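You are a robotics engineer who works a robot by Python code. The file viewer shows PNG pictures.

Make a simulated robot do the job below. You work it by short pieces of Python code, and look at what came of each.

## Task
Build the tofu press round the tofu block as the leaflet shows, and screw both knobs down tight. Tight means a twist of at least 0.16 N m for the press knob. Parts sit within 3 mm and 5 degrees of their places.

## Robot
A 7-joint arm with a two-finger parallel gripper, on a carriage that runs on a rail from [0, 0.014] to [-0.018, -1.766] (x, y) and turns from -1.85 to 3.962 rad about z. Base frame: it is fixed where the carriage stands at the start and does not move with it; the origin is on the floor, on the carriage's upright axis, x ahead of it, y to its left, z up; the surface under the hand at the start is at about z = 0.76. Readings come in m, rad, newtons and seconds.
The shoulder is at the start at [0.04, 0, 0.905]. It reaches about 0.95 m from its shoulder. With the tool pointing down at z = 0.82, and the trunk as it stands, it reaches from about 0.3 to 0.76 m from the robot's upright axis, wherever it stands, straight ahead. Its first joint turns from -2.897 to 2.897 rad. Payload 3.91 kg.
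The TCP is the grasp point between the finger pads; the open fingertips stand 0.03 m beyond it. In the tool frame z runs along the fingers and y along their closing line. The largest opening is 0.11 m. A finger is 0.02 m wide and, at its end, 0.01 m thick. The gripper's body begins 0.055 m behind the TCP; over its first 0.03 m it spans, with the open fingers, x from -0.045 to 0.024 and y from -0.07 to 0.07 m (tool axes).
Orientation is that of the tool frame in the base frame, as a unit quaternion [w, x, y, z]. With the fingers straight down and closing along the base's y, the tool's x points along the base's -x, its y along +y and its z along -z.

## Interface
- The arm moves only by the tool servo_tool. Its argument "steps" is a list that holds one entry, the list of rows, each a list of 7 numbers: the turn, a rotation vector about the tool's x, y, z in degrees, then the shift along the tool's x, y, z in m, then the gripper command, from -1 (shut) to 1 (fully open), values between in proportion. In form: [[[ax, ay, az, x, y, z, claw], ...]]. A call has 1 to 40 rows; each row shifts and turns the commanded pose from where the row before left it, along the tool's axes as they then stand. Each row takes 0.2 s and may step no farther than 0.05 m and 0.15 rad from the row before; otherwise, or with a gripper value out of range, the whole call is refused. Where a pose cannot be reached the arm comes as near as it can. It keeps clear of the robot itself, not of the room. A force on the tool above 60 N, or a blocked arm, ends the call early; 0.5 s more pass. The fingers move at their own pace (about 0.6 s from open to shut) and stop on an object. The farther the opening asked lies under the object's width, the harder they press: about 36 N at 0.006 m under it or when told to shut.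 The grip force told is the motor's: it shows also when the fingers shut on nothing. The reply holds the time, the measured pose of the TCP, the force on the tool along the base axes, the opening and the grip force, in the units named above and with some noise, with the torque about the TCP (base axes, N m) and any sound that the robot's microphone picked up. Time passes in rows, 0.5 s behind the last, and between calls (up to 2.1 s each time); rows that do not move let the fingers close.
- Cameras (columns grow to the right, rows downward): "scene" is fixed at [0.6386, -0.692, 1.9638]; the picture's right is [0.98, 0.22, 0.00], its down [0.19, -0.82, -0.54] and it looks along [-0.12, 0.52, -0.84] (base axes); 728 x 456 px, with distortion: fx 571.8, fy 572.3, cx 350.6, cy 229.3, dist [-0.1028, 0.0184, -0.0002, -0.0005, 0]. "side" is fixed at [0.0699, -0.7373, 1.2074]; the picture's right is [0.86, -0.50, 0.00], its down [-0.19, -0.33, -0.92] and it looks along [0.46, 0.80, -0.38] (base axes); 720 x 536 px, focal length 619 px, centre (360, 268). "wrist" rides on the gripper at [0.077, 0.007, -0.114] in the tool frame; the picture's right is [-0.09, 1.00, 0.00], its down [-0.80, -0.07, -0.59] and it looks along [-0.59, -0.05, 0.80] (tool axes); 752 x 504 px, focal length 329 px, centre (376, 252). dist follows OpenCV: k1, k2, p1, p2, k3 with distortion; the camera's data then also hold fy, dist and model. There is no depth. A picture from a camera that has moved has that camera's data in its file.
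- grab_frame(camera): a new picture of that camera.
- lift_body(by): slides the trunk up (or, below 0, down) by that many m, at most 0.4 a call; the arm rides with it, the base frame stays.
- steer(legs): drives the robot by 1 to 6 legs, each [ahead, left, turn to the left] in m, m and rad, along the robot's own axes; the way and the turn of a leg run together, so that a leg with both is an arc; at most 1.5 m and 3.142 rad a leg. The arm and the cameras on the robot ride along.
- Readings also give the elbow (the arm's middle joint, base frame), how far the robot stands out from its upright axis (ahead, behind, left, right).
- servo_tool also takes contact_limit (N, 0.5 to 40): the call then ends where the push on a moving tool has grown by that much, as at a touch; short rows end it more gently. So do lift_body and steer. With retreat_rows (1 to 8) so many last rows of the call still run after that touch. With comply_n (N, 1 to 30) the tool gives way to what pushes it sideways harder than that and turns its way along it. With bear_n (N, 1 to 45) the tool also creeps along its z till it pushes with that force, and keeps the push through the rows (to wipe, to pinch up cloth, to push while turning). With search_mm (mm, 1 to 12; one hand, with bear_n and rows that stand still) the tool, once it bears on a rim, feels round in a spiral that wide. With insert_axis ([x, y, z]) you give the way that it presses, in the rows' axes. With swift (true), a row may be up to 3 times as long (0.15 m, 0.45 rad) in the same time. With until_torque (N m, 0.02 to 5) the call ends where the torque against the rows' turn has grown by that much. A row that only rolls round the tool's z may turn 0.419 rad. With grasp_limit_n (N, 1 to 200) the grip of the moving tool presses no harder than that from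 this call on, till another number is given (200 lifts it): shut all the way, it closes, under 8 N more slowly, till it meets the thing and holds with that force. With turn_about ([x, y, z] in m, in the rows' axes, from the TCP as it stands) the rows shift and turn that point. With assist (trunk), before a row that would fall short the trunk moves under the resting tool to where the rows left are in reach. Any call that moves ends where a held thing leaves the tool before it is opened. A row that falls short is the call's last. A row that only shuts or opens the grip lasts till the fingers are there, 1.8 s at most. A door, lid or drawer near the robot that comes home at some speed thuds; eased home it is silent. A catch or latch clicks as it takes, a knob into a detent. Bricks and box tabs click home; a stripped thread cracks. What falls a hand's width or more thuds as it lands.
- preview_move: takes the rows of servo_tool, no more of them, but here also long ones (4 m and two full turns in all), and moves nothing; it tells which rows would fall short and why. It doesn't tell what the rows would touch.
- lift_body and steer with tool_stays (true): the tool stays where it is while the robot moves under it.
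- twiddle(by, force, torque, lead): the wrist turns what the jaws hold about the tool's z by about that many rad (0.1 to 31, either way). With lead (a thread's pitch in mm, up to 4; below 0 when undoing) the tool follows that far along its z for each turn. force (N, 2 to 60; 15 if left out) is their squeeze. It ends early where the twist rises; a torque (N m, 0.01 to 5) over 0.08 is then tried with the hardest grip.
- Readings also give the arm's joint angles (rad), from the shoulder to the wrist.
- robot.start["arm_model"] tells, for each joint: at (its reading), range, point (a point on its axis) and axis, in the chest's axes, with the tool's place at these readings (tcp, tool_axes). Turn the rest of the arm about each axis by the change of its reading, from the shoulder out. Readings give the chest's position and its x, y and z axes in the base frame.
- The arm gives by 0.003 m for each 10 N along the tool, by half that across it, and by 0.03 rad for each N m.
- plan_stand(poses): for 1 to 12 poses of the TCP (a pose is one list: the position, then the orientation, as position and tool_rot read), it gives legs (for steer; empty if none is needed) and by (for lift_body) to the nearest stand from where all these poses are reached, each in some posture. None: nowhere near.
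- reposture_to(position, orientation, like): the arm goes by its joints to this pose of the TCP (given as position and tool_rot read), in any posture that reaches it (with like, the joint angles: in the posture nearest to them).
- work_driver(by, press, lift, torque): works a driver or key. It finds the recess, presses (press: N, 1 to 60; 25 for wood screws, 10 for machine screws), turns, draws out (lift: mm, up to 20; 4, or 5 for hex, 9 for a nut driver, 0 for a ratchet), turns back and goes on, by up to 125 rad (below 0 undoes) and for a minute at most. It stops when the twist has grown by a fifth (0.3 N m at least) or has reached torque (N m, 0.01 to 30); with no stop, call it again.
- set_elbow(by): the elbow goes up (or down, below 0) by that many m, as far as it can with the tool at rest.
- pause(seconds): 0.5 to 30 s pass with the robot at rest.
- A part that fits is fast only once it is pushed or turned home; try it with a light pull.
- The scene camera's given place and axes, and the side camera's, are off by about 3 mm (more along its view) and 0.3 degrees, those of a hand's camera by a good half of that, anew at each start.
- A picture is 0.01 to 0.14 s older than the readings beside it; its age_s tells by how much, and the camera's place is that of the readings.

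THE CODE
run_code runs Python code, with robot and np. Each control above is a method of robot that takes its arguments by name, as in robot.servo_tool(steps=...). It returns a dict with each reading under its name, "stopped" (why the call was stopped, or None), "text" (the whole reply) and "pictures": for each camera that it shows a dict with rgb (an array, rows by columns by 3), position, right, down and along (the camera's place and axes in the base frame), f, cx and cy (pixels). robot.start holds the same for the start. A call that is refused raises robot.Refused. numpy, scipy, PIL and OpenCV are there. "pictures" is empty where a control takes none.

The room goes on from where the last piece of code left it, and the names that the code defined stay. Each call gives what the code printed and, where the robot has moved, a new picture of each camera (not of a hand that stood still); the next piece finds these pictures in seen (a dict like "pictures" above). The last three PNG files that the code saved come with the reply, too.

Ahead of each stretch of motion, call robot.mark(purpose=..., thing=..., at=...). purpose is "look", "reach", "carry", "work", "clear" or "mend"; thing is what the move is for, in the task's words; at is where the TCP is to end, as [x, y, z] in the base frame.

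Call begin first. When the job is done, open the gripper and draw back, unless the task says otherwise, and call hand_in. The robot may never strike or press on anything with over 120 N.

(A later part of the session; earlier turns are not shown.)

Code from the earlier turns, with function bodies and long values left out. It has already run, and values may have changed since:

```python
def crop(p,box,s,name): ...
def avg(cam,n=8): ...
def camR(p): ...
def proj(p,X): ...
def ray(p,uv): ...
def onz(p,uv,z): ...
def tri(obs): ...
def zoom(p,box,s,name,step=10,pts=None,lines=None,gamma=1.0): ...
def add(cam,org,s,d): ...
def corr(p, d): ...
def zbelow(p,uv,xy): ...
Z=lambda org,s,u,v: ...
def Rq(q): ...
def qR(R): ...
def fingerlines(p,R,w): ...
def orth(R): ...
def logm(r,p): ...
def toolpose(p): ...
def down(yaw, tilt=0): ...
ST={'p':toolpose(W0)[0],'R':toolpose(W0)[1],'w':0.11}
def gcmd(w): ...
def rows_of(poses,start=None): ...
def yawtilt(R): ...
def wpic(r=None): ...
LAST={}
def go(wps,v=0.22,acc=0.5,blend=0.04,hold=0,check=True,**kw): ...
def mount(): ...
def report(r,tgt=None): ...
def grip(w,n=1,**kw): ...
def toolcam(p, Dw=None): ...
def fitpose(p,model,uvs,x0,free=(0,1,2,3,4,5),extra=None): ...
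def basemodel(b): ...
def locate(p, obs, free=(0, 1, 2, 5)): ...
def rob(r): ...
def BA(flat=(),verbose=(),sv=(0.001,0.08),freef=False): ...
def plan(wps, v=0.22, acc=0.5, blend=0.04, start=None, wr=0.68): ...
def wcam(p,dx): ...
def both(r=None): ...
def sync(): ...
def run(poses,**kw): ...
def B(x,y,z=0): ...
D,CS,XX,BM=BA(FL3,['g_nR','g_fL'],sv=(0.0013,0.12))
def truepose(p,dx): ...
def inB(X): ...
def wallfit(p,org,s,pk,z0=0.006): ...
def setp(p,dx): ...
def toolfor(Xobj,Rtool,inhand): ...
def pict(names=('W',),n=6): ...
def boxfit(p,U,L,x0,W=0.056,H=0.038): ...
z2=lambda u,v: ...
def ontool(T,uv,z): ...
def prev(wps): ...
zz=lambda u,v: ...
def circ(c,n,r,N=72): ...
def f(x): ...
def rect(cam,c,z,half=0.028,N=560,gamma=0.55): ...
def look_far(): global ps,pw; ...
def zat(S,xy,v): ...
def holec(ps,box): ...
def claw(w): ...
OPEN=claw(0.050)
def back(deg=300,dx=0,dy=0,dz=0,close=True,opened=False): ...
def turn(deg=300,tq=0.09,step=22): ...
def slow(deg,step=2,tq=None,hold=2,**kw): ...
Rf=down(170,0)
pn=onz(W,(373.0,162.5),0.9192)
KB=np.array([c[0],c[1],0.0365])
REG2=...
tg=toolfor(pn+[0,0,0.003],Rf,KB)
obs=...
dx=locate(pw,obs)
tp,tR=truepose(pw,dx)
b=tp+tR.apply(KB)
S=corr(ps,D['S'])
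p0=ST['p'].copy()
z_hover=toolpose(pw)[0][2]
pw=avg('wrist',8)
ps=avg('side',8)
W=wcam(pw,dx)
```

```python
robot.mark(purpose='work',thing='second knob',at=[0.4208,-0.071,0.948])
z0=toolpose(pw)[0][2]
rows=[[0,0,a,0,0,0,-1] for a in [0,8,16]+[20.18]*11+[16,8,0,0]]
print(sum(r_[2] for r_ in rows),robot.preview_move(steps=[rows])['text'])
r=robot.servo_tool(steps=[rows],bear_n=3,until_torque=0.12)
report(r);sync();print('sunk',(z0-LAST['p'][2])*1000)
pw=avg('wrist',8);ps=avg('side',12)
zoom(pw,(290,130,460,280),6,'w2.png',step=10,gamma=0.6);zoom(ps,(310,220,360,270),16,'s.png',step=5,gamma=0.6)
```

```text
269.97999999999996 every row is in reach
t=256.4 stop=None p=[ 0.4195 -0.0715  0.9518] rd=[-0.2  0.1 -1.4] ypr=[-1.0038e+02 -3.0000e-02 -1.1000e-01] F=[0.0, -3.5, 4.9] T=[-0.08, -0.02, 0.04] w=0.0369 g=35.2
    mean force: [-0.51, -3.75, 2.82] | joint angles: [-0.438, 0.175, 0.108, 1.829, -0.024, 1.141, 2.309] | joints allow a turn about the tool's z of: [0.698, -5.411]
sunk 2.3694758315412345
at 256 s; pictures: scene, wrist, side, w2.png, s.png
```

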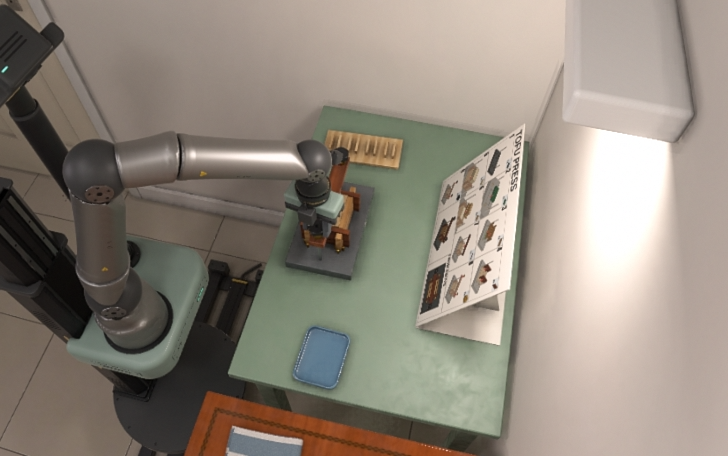

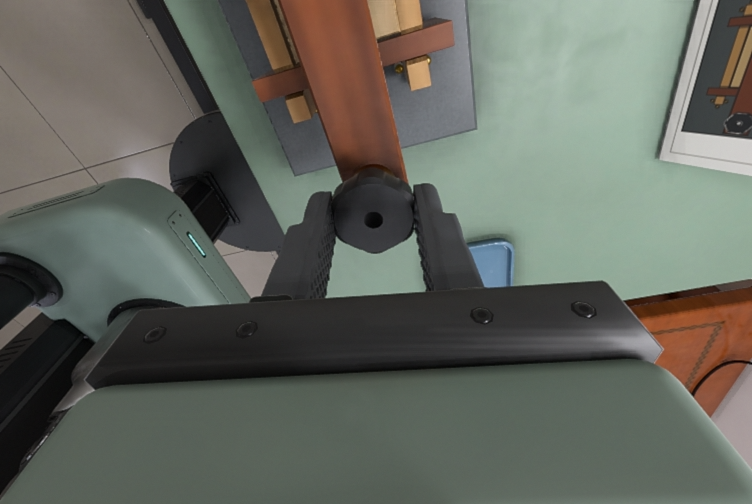

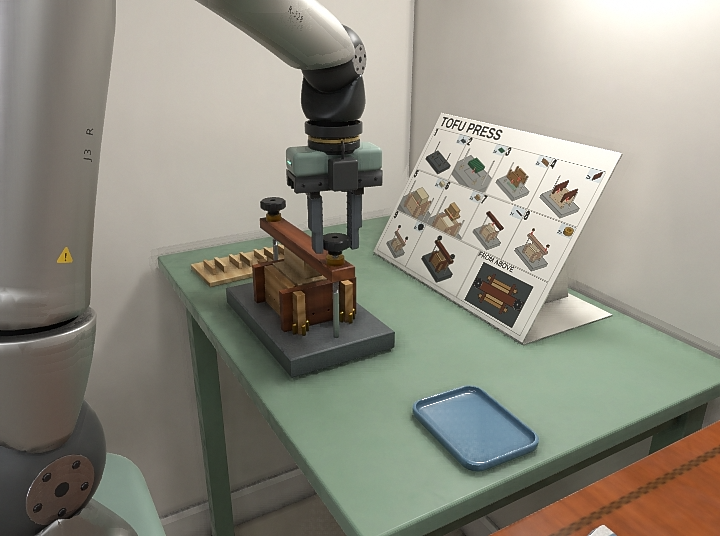

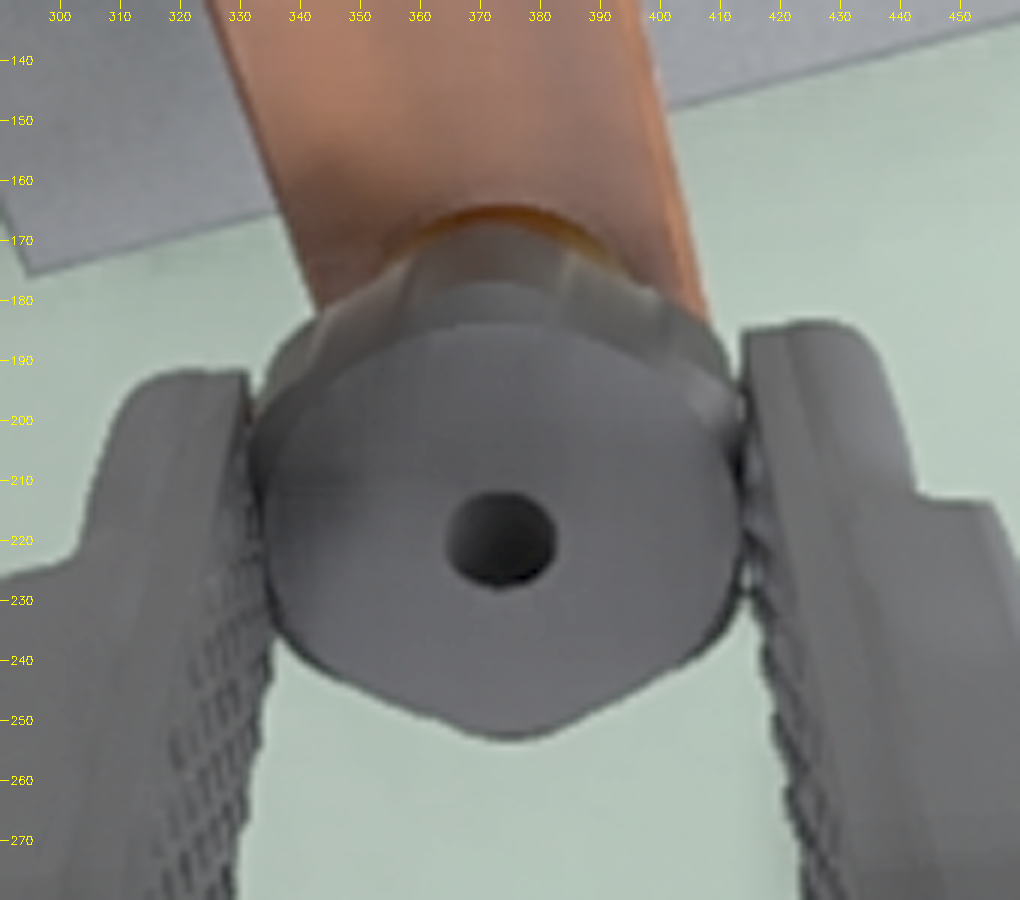

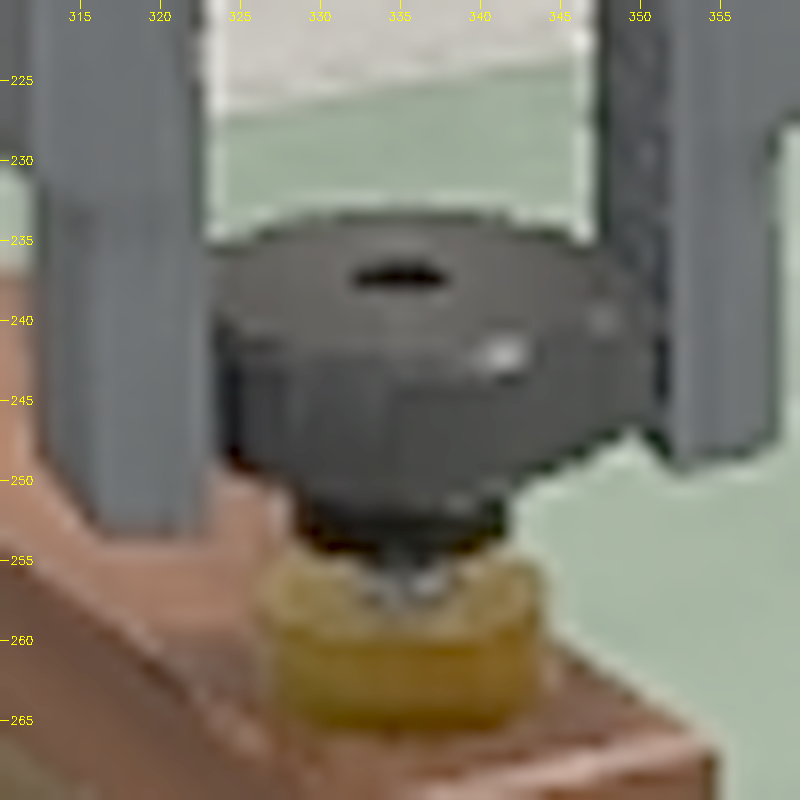

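```python
def back(deg=300,dx=0,dy=0,dz=0,opened=False,**kw):
    n=int(np.ceil((deg-16)/23.5));a=(deg-16)/n
    rows=([] if opened else [[0,0,0,0,0,0,OPEN]])+[[0,0,-8,dx,dy,dz,OPEN]]+[[0,0,-a,0,0,0,OPEN]]*n+[[0,0,-8,0,0,0,OPEN],[0,0,0,0,0,0,OPEN],[0,0,0,0,0,0,-1]]
    t=robot.preview_move(steps=[rows])['text']
    assert 'every row is in reach' in t,t
    r=robot.servo_tool(steps=[rows],**kw);report(r);return r
total=270
for bk,tn in ((292.5,292.5),(270,292.5),(315,315)):
    r=back(bk,grasp_limit_n=18)
    if r['stopped']: break
    r=turn(tn,tq=0.09)
    if r['stopped']: break
    total+=tn
print('total',total)
pw=avg('wrist',8);ps=avg('side',12)
zoom(pw,(290,130,460,280),6,'w2.png',step=10,gamma=0.6);zoom(ps,(310,220,360,270),16,'s.png',step=5,gamma=0.6)
S=corr(ps,D['S']);h=holec(ps,(330,237,341,243));print(h,zat(S,pn,h[1]))
```

```text
t=261.6 stop=None p=[ 0.4188 -0.0711  0.9514] rd=[ 0.7  0.4 -1.6] ypr=[-1.6737e+02  3.5000e-01 -1.0000e-02] F=[0.1, 0.6, 0.0] T=[-0.01, -0.04, -0.05] w=0.0346 g=15.9
    mean force: [0.28, 0.21, 0.05] | joint angles: [0.042, 0.216, 0.66, 1.829, -0.14, 1.15, -2.695] | joints allow a turn about the tool's z of: [5.76, -0.349]
t=265.1 stop=None p=[ 0.4198 -0.0702  0.9488] rd=[-0.4 -1.3 -0. ] ypr=[-1.0051e+02  2.0000e-02  6.0000e-02] F=[-3.0, -3.4, 0.5] T=[0.02, -0.12, 0.04] w=0.0346 g=17.5
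    mean force: [-1.63, -3.91, -0.15] | joint angles: [-0.466, 0.176, 0.077, 1.833, -0.014, 1.133, 2.304] | joints allow a turn about the tool's z of: [0.698, -5.411]
t=269.9 stop=None p=[ 0.4185 -0.0705  0.9502] rd=[ 0.6  0.3 -1.3] ypr=[ 1.6999e+02  1.1000e-01 -3.7000e-01] F=[-2.1, -3.9, 0.5] T=[-0.04, 0.03, -0.03] w=0.0346 g=16.4
    mean force: [-0.62, -1.5, 0.01] | joint angles: [-0.035, 0.206, 0.578, 1.834, -0.126, 1.143, -2.311] | joints allow a turn about the tool's z of: [5.411, -0.698]
t=273.8 stop=None p=[ 0.4192 -0.0706  0.9493] rd=[-1.  -1.1 -1.7] ypr=[-1.2294e+02 -9.0000e-02 -1.4000e-01] F=[0.5, -5.3, -0.1] T=[-0.03, -0.06, 0.0] w=0.0346 g=16.7
    mean force: [-0.05, -5.18, 0.19] | joint angles: [-0.518, 0.175, 0.019, 1.84, -0.005, 1.129, 2.686] | joints allow a turn about the tool's z of: [0.349, -6.283]
t=279.1 stop=None p=[ 0.4192 -0.0715  0.9482] rd=[-1.2  0.9 -0.4] ypr=[-1.6741e+02  1.5000e-01 -3.2000e-01] F=[-0.6, 0.1, -0.1] T=[-0.04, 0.01, -0.02] w=0.0346 g=15.9
    mean force: [0.23, -0.06, 0.03] | joint angles: [-0.005, 0.211, 0.609, 1.836, -0.133, 1.14, -2.7] | joints allow a turn about the tool's z of: [5.76, -0.349]
t=282.8 stop=None p=[ 0.419  -0.0705  0.948 ] rd=[ 0.5  0.3 -3.1] ypr=[-1.2287e+02 -1.4000e-01  4.0000e-02] F=[-0.3, -2.6, -0.1] T=[0.0, -0.02, 0.03] w=0.0346 g=16.3
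    mean force: [-0.06, -2.43, -0.17] | joint angles: [-0.529, 0.176, 0.009, 1.841, -0.002, 1.122, 2.683] | joints allow a turn about the tool's z of: [0.349, -5.76]
total 1170.0
(np.float64(335.0876092740403), np.float64(239.77175978715323)) 0.9337
at 283 s; pictures: scene, wrist, side, w2.png, s.png
```

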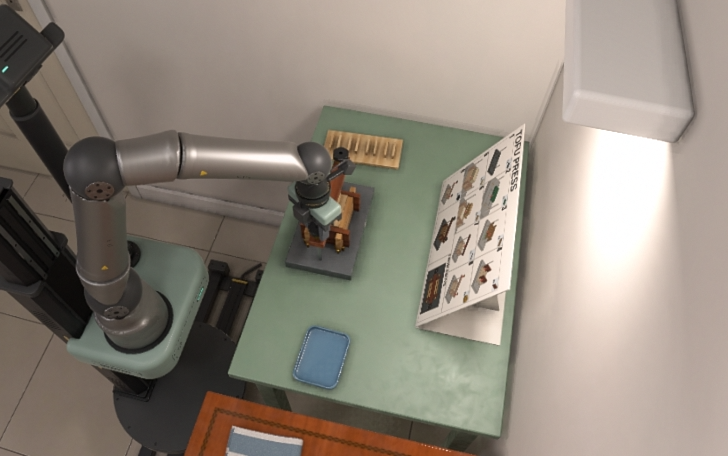

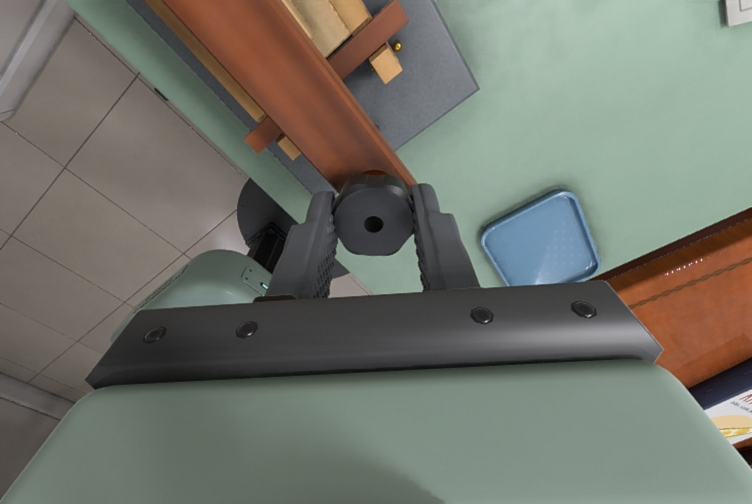

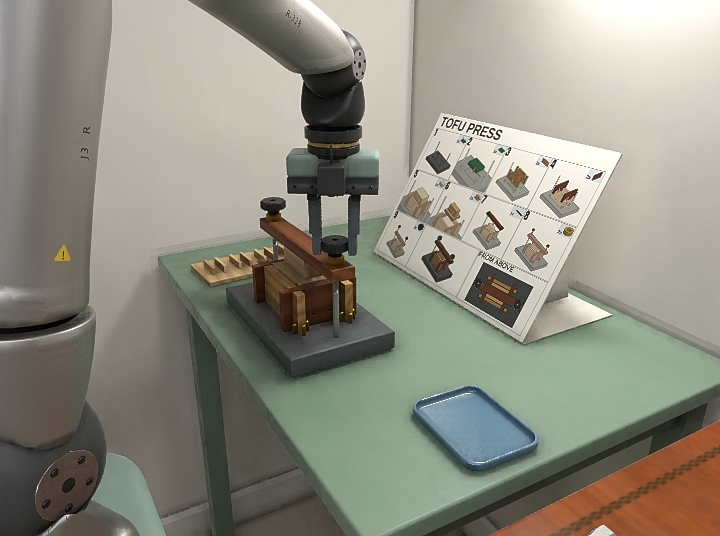

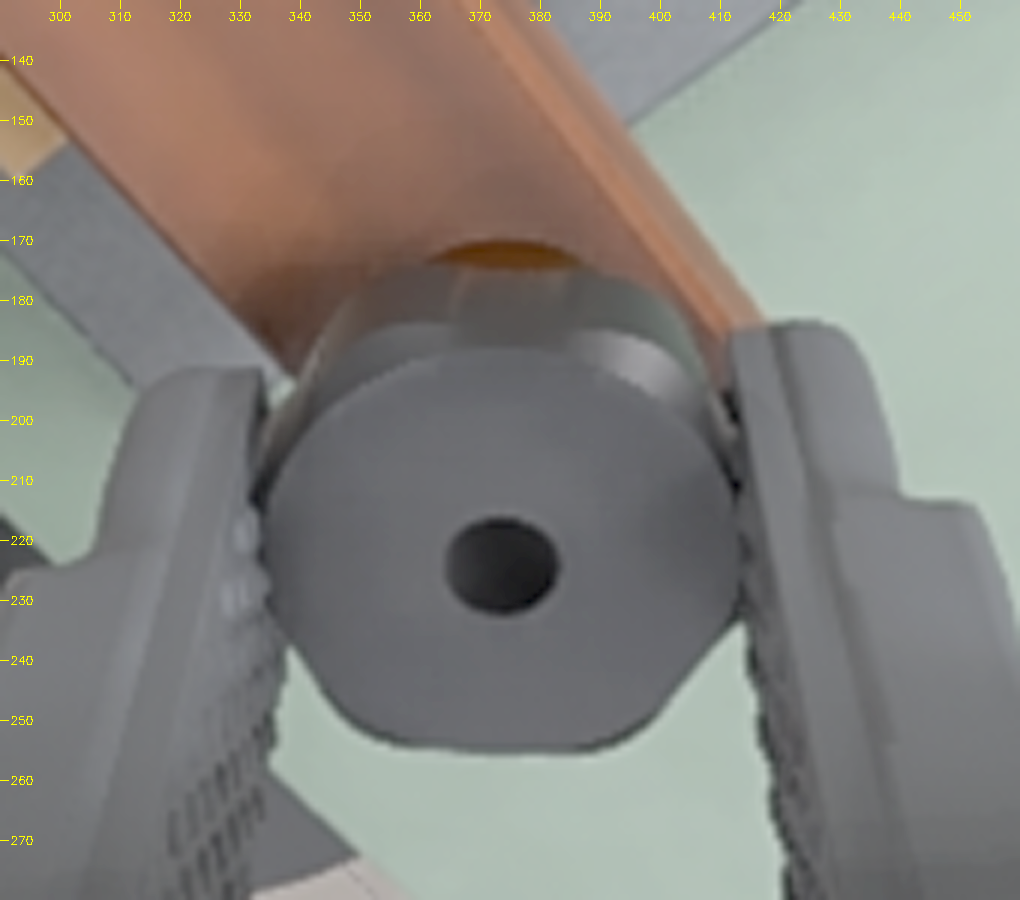

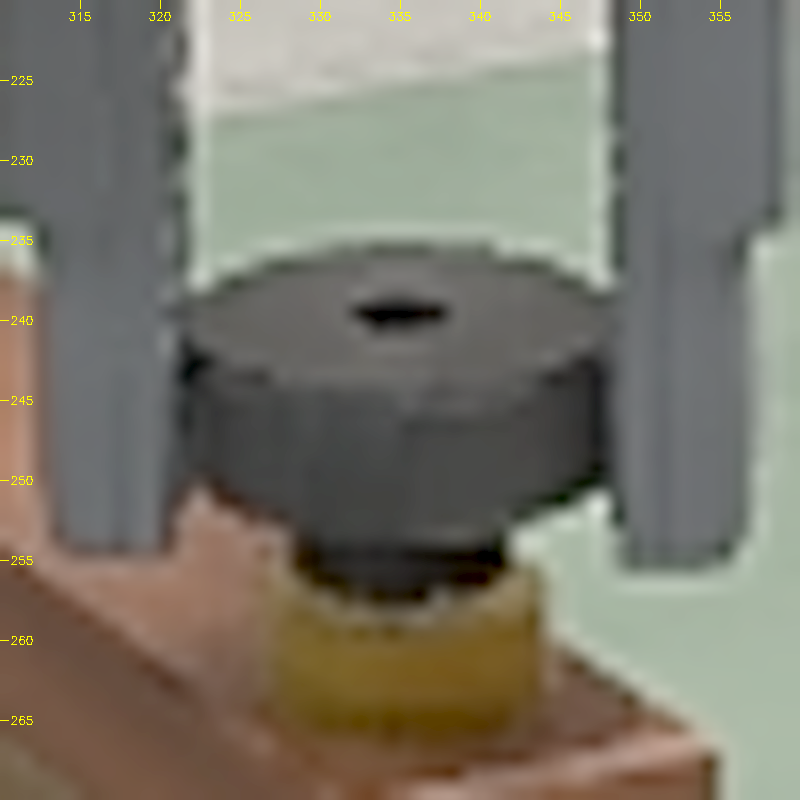

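```python
r=back(315)
y0=yawtilt(LAST['R'])[0]
rows=[[0,0,8,0,0,0.0004,-1]]+[[0,0,a,0,0,0,-1] for a in [20,22,22,22,22,20,15,10]]+[[0,0,5,0,0,0.00002,-1]]*30+[[0,0,0,0,0,0,-1]]
r=robot.servo_tool(steps=[rows],until_torque=0.09);report(r);sync()
print('turned',(y0-yawtilt(LAST['R'])[0])%360)
pw=avg('wrist',8);ps=avg('side',16)
zoom(pw,(290,130,460,280),6,'w2.png',step=10,gamma=0.6);zoom(ps,(250,185,365,290),8,'s.png',step=5,gamma=0.6)
```

```text
t=287.6 stop=None p=[ 0.419  -0.0707  0.9484] rd=[ 1.2  0.8 -1.4] ypr=[-167.57    0.28   -0.27] F=[-0.1, -3.1, 0.1] T=[-0.03, -0.04, 0.02] w=0.0351 g=16.1
    mean force: [0.11, -0.63, 0.26] | joint angles: [-0.016, 0.215, 0.597, 1.831, -0.133, 1.141, -2.695] | joints allow a turn about the tool's z of: [5.76, -0.349]
t=294.3 stop=stopped in row 31: the torque grew by the amount asked; the commanded pose is now the measured one p=[ 0.4189 -0.0701  0.9477] rd=[ 1.1  0.2 -1.3] ypr=[-7.239e+01  6.000e-02  2.500e-01] F=[-0.1, -0.1, -0.4] T=[0.02, -0.04, -0.15] w=0.0347 g=16.4
    joint angles: [-0.459, 0.18, 0.087, 1.838, -0.014, 1.126, 1.815] | joints allow a turn about the tool's z of: [1.222, -4.887] | stopped in row 31: the torque grew by the amount asked; the commanded pose is now the measured one
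turned 264.82
at 294 s; pictures: scene, wrist, side, w2.png, s.png
```

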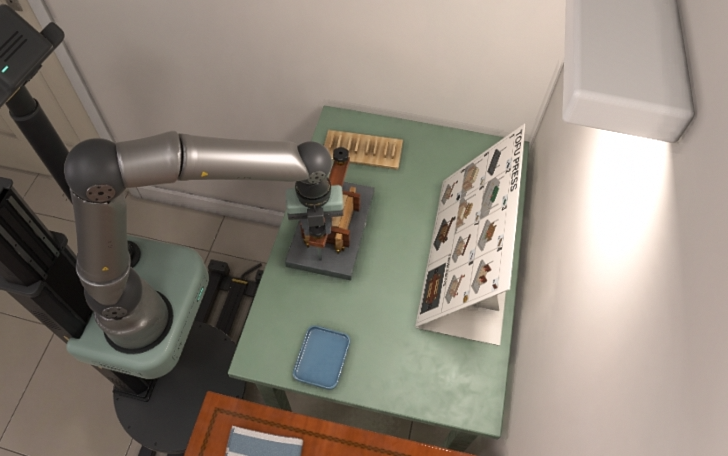

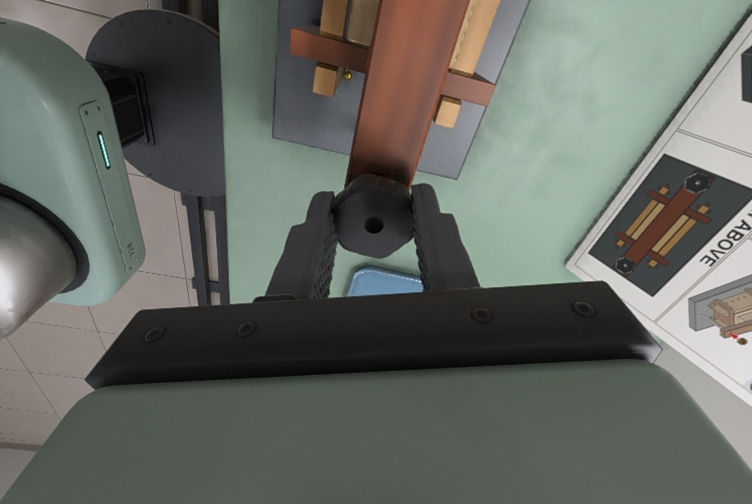

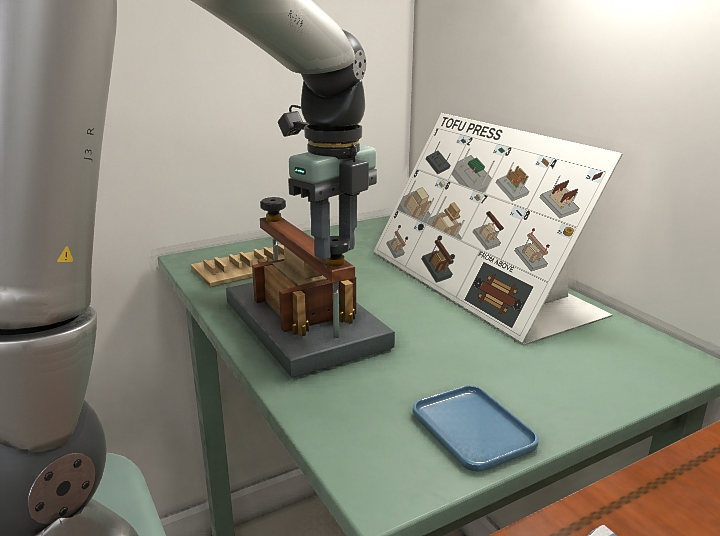

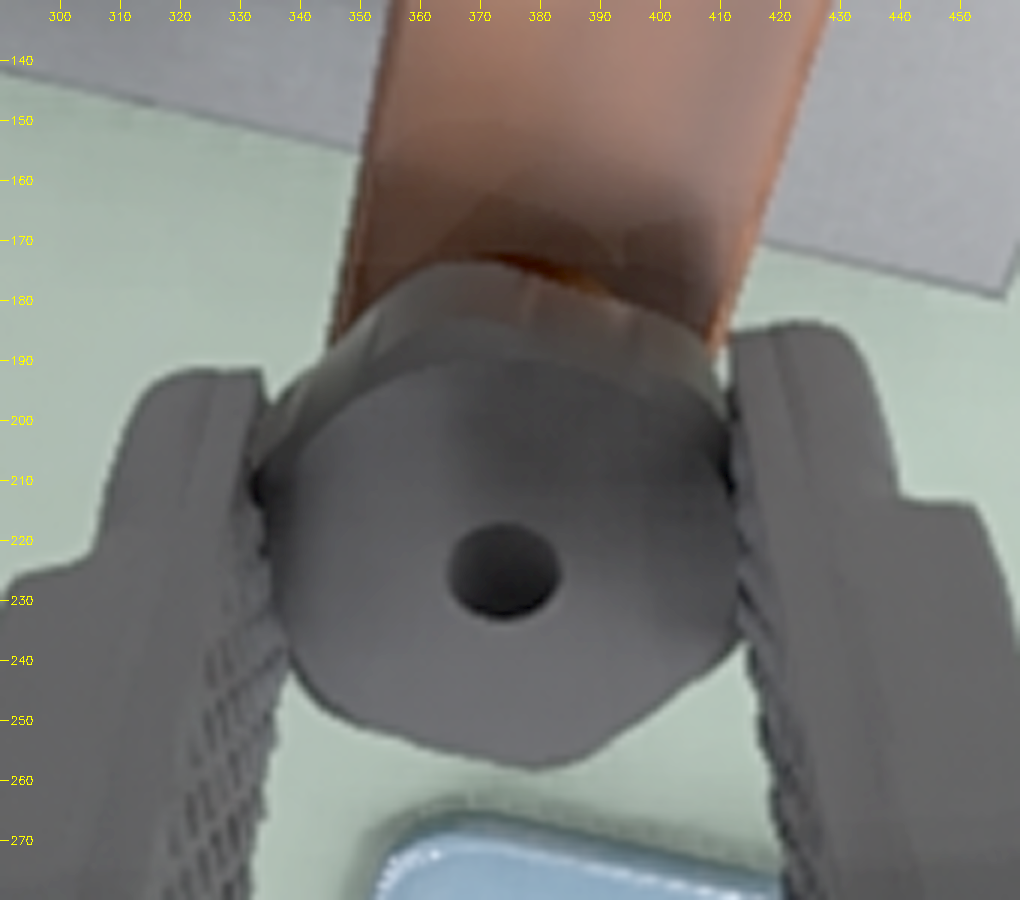

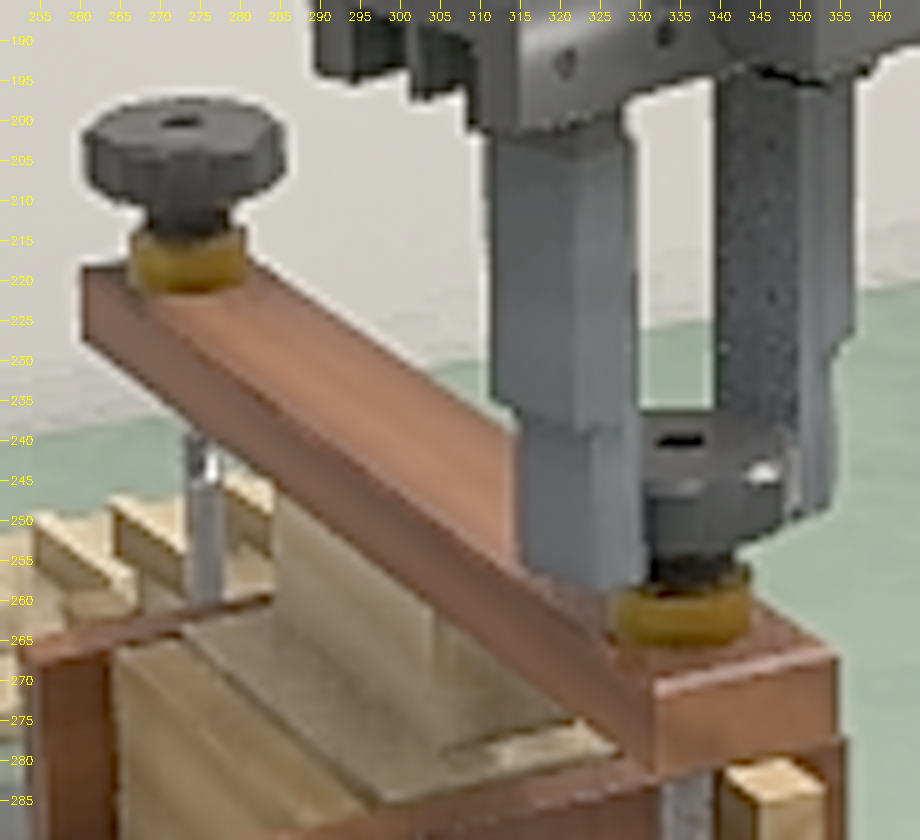

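```python
y0=yawtilt(LAST['R'])[0]
r=robot.servo_tool(steps=[[[0,0,0,0,0,0,-1],[0,0,0.5,0,0,0,-1],[0,0,0.5,0,0,0,-1],[0,0,0.5,0,0,0,-1],[0,0,0,0,0,0,-1]]],grasp_limit_n=200);report(r)
print('turned',y0-yawtilt(LAST['R'])[0])
for i in range(5):
    if r['ft_torque'][2]>=0.23 or r['stopped']: break
    r=robot.servo_tool(steps=[[[0,0,0.5,0,0,0,-1],[0,0,0.5,0,0,0,-1],[0,0,0,0,0,0,-1]]]);report(r)
    print('turned',y0-yawtilt(LAST['R'])[0])
sync()
```

```text
t=295.3 stop=None p=[ 0.4208 -0.0694  0.9469] rd=[-0.8 -0.5 -0.5] ypr=[-7.339e+01 -3.000e-02  1.600e-01] F=[0.4, -1.0, 0.8] T=[0.02, 0.01, 0.13] w=0.034 g=35.0
    joint angles: [-0.461, 0.18, 0.086, 1.838, -0.014, 1.124, 1.833] | joints allow a turn about the tool's z of: [1.222, -5.76]
turned 1.0
t=296.0 stop=None p=[ 0.4194 -0.0707  0.9477] rd=[ 0.6  0.9 -1.3] ypr=[-74.42   0.13   0.13] F=[-0.1, -3.0, 0.6] T=[0.01, -0.01, 0.13] w=0.034 g=34.7
    joint angles: [-0.463, 0.18, 0.084, 1.838, -0.014, 1.126, 1.852] | joints allow a turn about the tool's z of: [1.222, -5.934]
turned 2.030000000000001
t=296.7 stop=None p=[ 0.4198 -0.071   0.9474] rd=[ 0.2  1.1 -1. ] ypr=[-7.532e+01  3.000e-02  2.600e-01] F=[-0.6, -0.6, 0.4] T=[-0.02, 0.0, 0.15] w=0.034 g=34.9
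    joint angles: [-0.463, 0.178, 0.082, 1.838, -0.014, 1.124, 1.866] | joints allow a turn about the tool's z of: [1.222, -5.061]
turned 2.9299999999999926
t=297.4 stop=None p=[ 0.4192 -0.0697  0.9471] rd=[ 0.8 -0.2 -0.7] ypr=[-7.624e+01  6.000e-02  2.500e-01] F=[0.1, -0.4, -0.4] T=[-0.01, -0.03, 0.18] w=0.034 g=34.4
    joint angles: [-0.464, 0.178, 0.08, 1.838, -0.012, 1.124, 1.88] | joints allow a turn about the tool's z of: [1.047, -5.061]
turned 3.8499999999999943
t=298.1 stop=None p=[ 0.4184 -0.0702  0.9484] rd=[ 1.6  0.3 -2. ] ypr=[-7.718e+01 -2.000e-02  1.500e-01] F=[0.6, -0.6, -0.7] T=[-0.03, -0.03, 0.13] w=0.034 g=34.8
    joint angles: [-0.466, 0.178, 0.079, 1.84, -0.012, 1.124, 1.897] | joints allow a turn about the tool's z of: [1.047, -5.061]
turned 4.790000000000006
t=298.8 stop=None p=[ 0.4198 -0.0704  0.9479] rd=[ 0.2  0.5 -1.5] ypr=[-7.842e+01 -5.000e-02  1.900e-01] F=[3.4, 1.2, -0.3] T=[-0.01, -0.01, 0.2] w=0.034 g=34.4
    joint angles: [-0.468, 0.178, 0.077, 1.84, -0.012, 1.122, 1.92] | joints allow a turn about the tool's z of: [1.047, -5.061]
turned 6.030000000000001
at 299 s; pictures: scene, wrist, side
```

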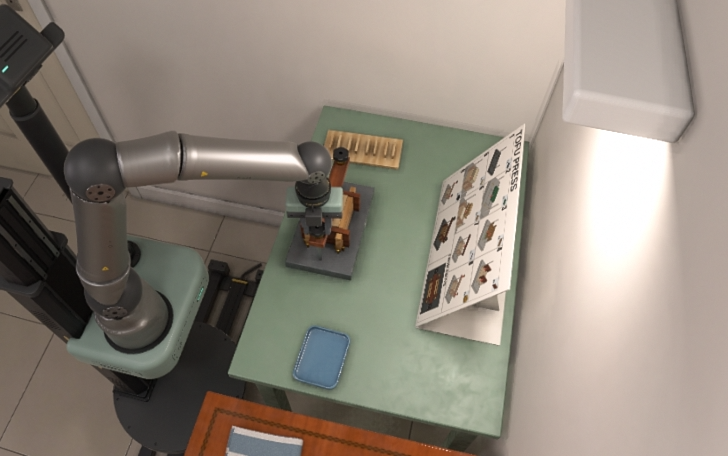

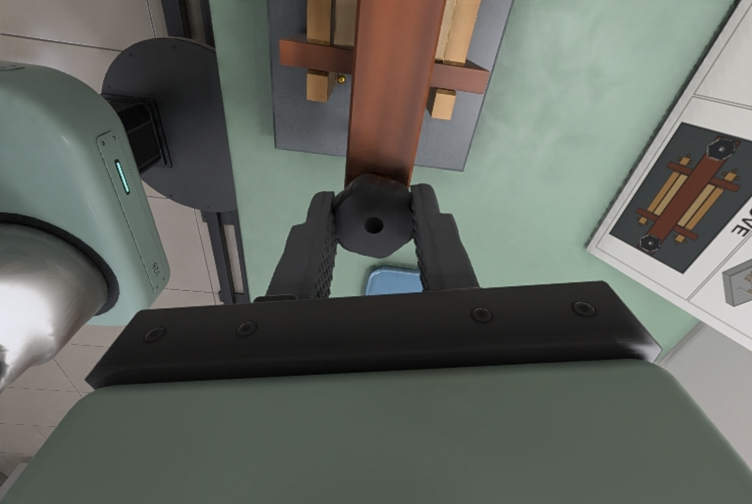

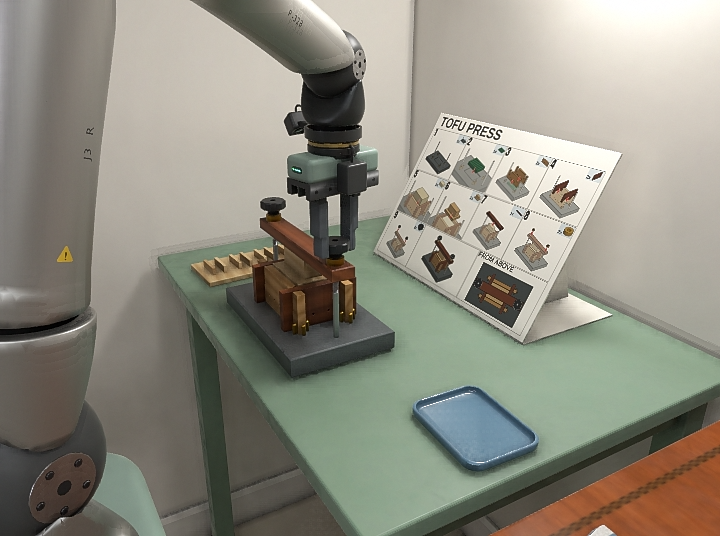

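```python
def tight(deg,step=1.0):
    n=int(round(deg/step))
    r=robot.servo_tool(steps=[[[0,0,step,0,0,0,-1]]*n+[[0,0,0,0,0,0,-1]]]);report(r)
    ts=[r['ft_torque'][2]]+[robot.pause(seconds=0.5)['ft_torque'][2] for _ in range(2)]
    print('yaw',yawtilt(LAST['R'])[0],'twist',ts,np.mean(ts).round(3));sync();return np.mean(ts)
t=tight(7)
pw=avg('wrist',8);ps=avg('side',16)
zoom(pw,(290,130,460,280),6,'w2.png',step=10,gamma=0.6);zoom(ps,(250,185,365,290),8,'s.png',step=5,gamma=0.6)
```

```text
t=300.5 stop=None p=[ 0.4204 -0.0697  0.9469] rd=[-0.3 -0.2 -0.5] ypr=[-8.497e+01 -7.000e-02  2.400e-01] F=[3.6, 0.9, 0.5] T=[0.01, 0.01, 0.24] w=0.034 g=34.5
    joint angles: [-0.478, 0.176, 0.065, 1.84, -0.01, 1.122, 2.032] | joints allow a turn about the tool's z of: [1.047, -6.109]
yaw -84.97 twist [0.24, 0.22, 0.24] 0.233
at 302 s; pictures: scene, wrist, side, w2.png, s.png
```

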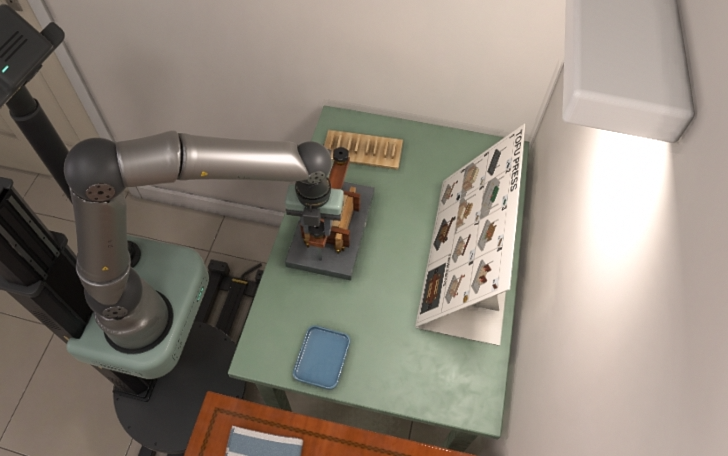

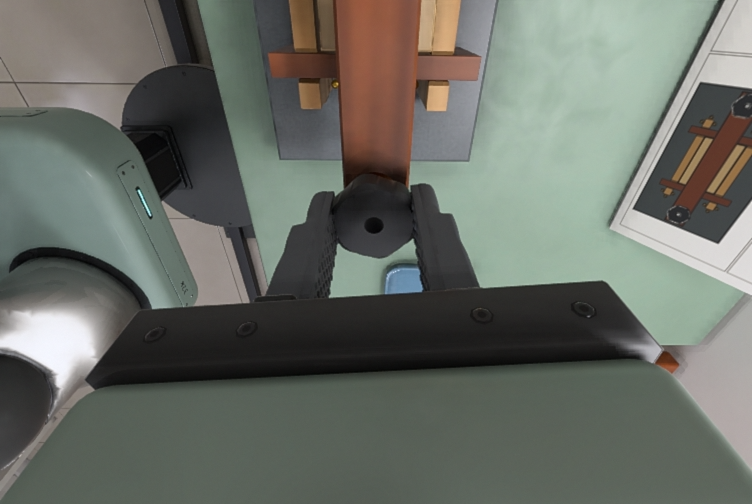

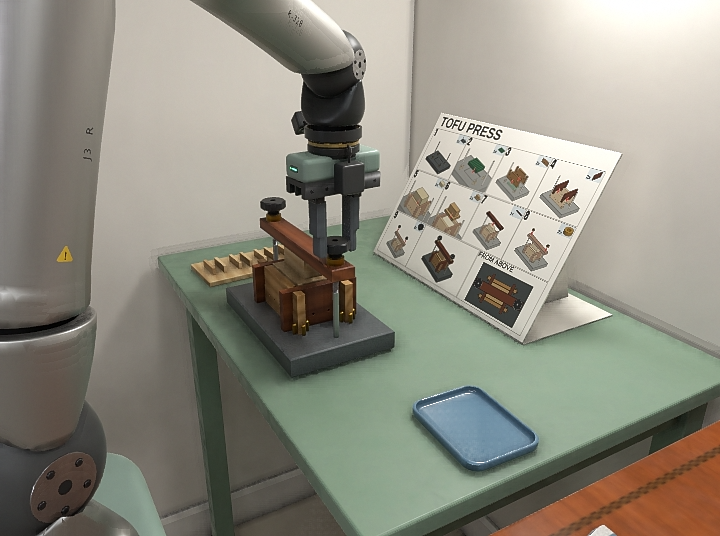

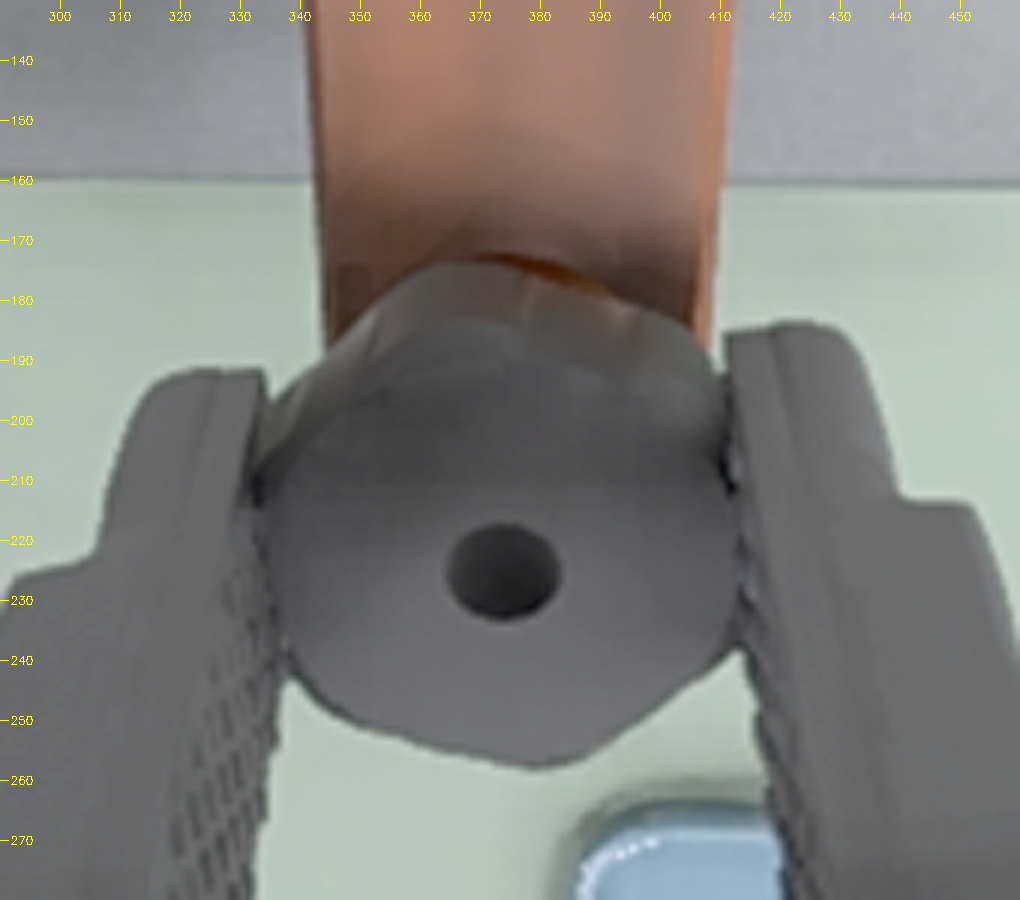

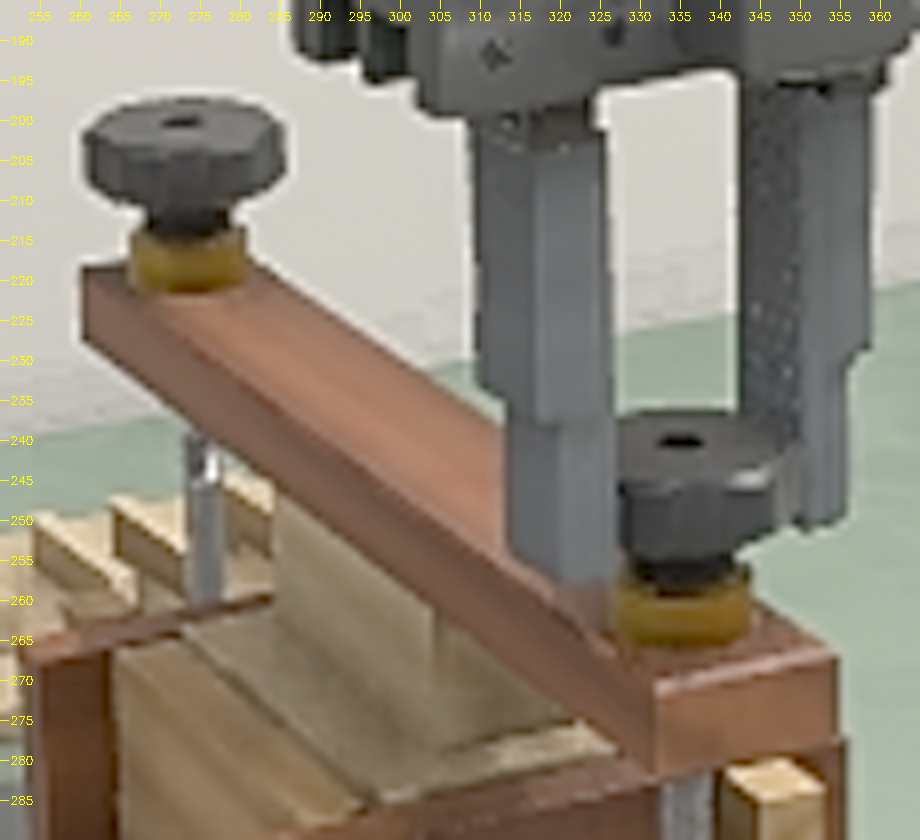

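```python
sync();ST['w']=0.0;p0=ST['p'].copy();R0=ST['R']
robot.mark(purpose='clear',thing='second knob',at=[0.421,-0.07,0.985])
r=run([(p0,R0,0.054)])
Rq=down(-58.5,0);pq=np.array([0.4213,0.1397,0.9480])
robot.mark(purpose='reach',thing='first knob',at=[0.4234,0.1386,0.948])
r=go([(p0+[0,0.002,0.048],down(-83,0),None),(pq+[0,-0.002,0.048],down(-60,0),None),(pq,Rq,None)],v=0.18,acc=0.4,blend=0.022,hold=2)
pw=avg('wrist',8);ps=avg('side',24)
zoom(pw,(290,130,460,280),6,'w2.png',step=10,gamma=0.6);zoom(ps,(310,225,360,275),18,'s.png',step=5,gamma=0.6)
```

```text
t=302.1 stop=None p=[ 0.4191 -0.0702  0.9484] rd=[-0.8 -0.4 -1.8] ypr=[-8.541e+01 -6.000e-02  2.400e-01] F=[0.5, 0.7, 0.4] T=[0.02, 0.01, 0.02] w=0.0543 g=0.2 err=[-1.2 -0.4  1.7] rerr=[ 0.01  0.01 -0.42]
    mean force: [1.08, 0.33, -1.17] | joint angles: [-0.478, 0.175, 0.065, 1.841, -0.01, 1.124, 2.04] | joints allow a turn about the tool's z of: [1.047, -6.109]
t=304.9 stop=None p=[0.4241 0.1381 0.9487] rd=[-0.3  0.8 -2.2] ypr=[-59.14   0.18  -0.21] F=[0.3, -0.4, 0.2] T=[0.03, -0.02, 0.01] w=0.0543 g=0.1 err=[ 2.8 -1.6  0.7] rerr=[-0.21  0.18 -0.64]
    mean force: [-0.02, 0.19, -0.29] | joint angles: [-0.714, 0.548, 0.204, 1.302, -0.11, 1.311, 1.953] | joints allow a turn about the tool's z of: [1.222, -5.411]
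at 305 s; pictures: scene, wrist, side, w2.png, s.png
```

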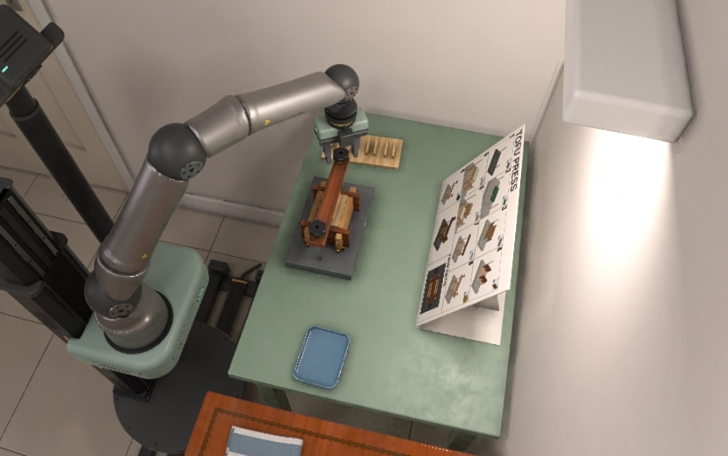

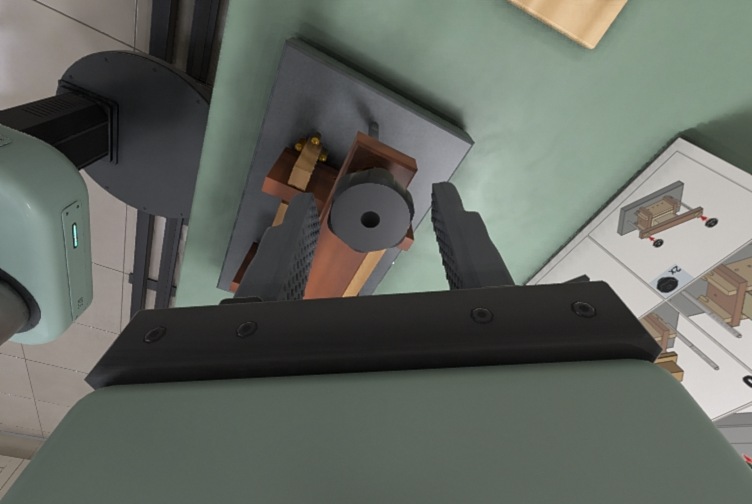

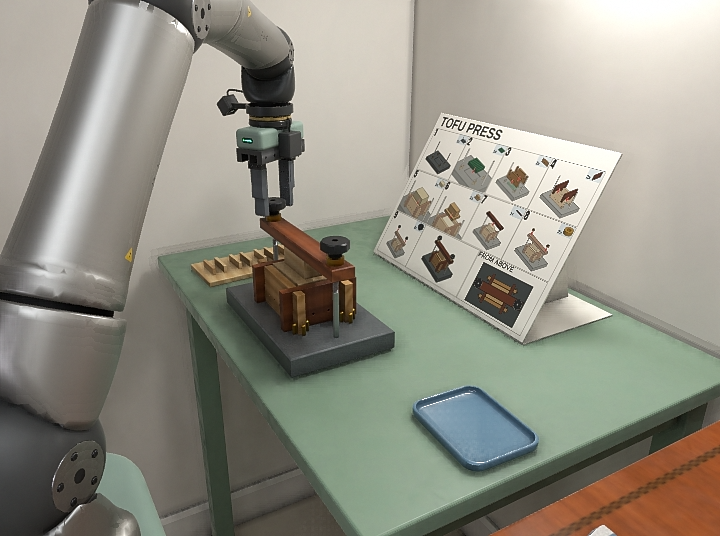

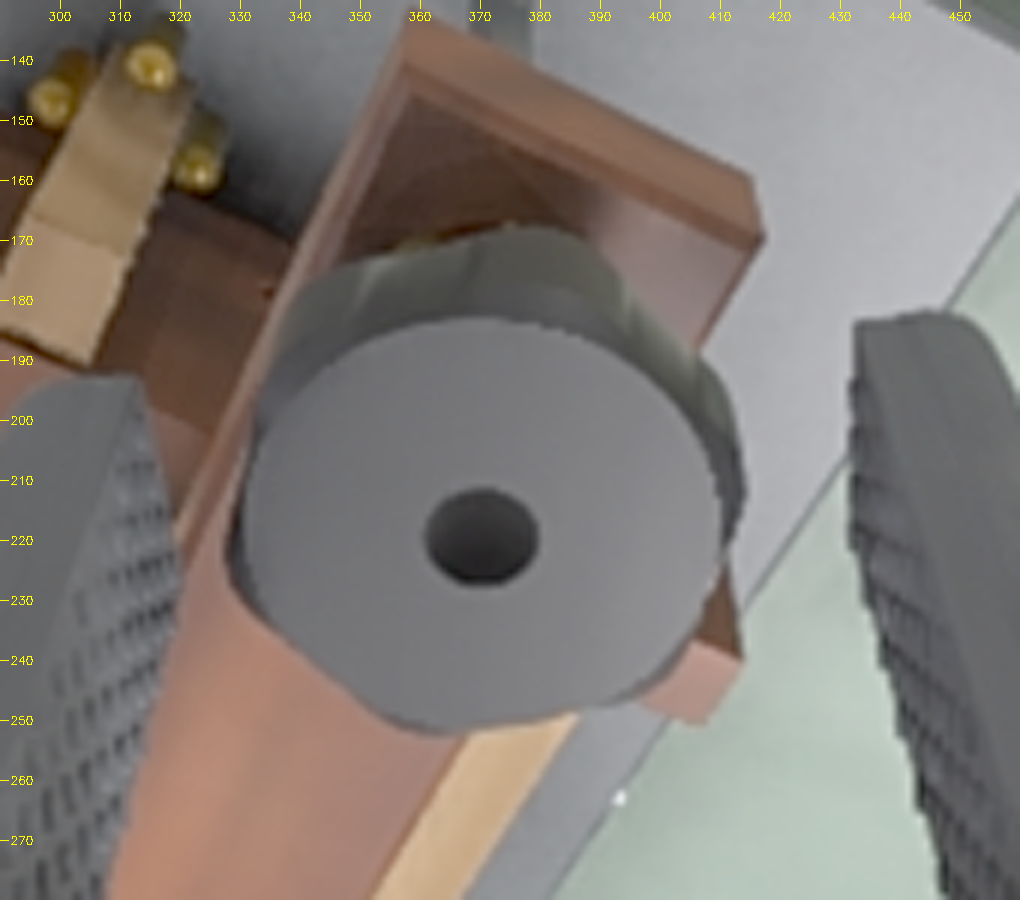

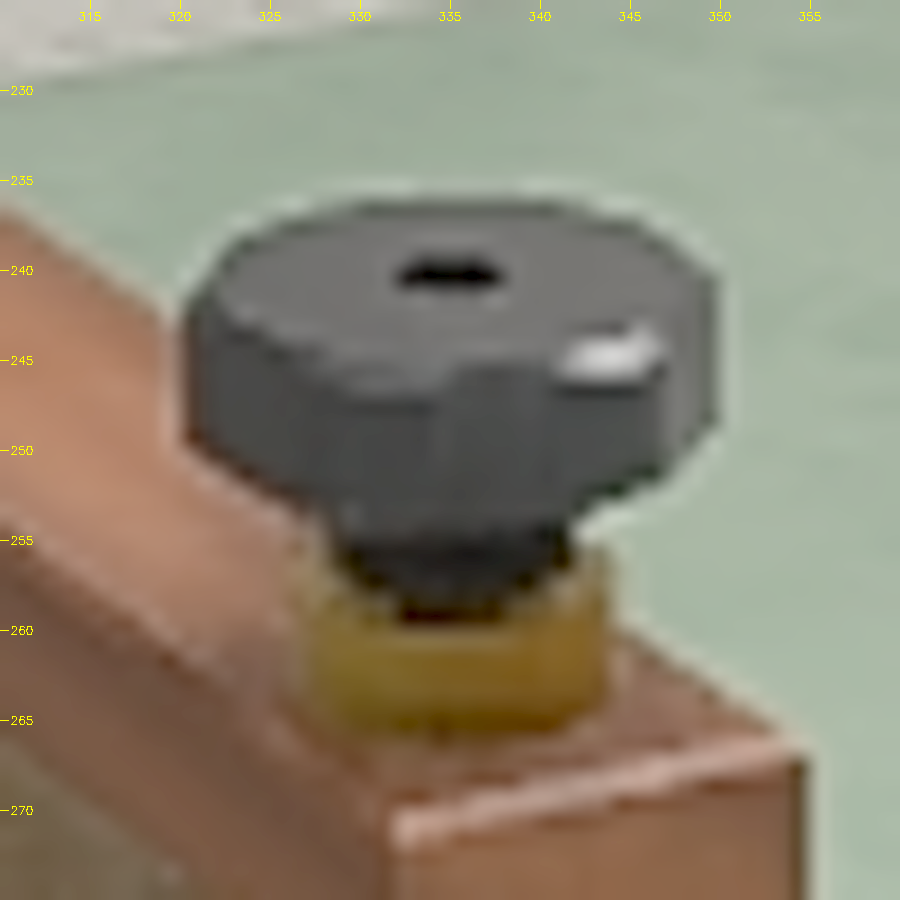

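```python
c=ontool(toolcam(pw),(370.4,219.5),0.015);print((c*1000).round(1))
robot.mark(purpose='work',thing='first knob',at=[0.4234,0.1386,0.948])
w54=claw(0.054)
r=robot.servo_tool(steps=[[[0,0,0,float(c[0]),float(c[1]),0,w54],[0,0,0,0,0,0,w54],[0,0,0,0,0,0,-1]]]);report(r)
t=tight(3)
```

```text
[ 0.9 -1.4 15. ]
t=306.2 stop=None p=[0.4216 0.1394 0.9479] rd=[-0.2  1.2 -1.7] ypr=[-59.04   0.09  -0.15] F=[0.9, 3.4, -0.4] T=[0.02, -0.02, 0.01] w=0.0338 g=35.9
    mean force: [0.3, 1.42, 0.23] | joint angles: [-0.717, 0.545, 0.206, 1.306, -0.11, 1.307, 1.957] | joints allow a turn about the tool's z of: [1.222, -5.411]
t=307.1 stop=None p=[0.4213 0.1395 0.9477] rd=[ 0.1  1.2 -1.5] ypr=[-60.     0.07  -0.17] F=[-2.5, -1.6, -0.2] T=[0.03, 0.01, 1.1] w=0.0343 g=36.1
    joint angles: [-0.721, 0.546, 0.201, 1.304, -0.108, 1.307, 1.972] | joints allow a turn about the tool's z of: [1.222, -5.585]
yaw -60.0 twist [1.1, 1.12, 1.08] 1.1
at 308 s; pictures: scene, wrist, side
```

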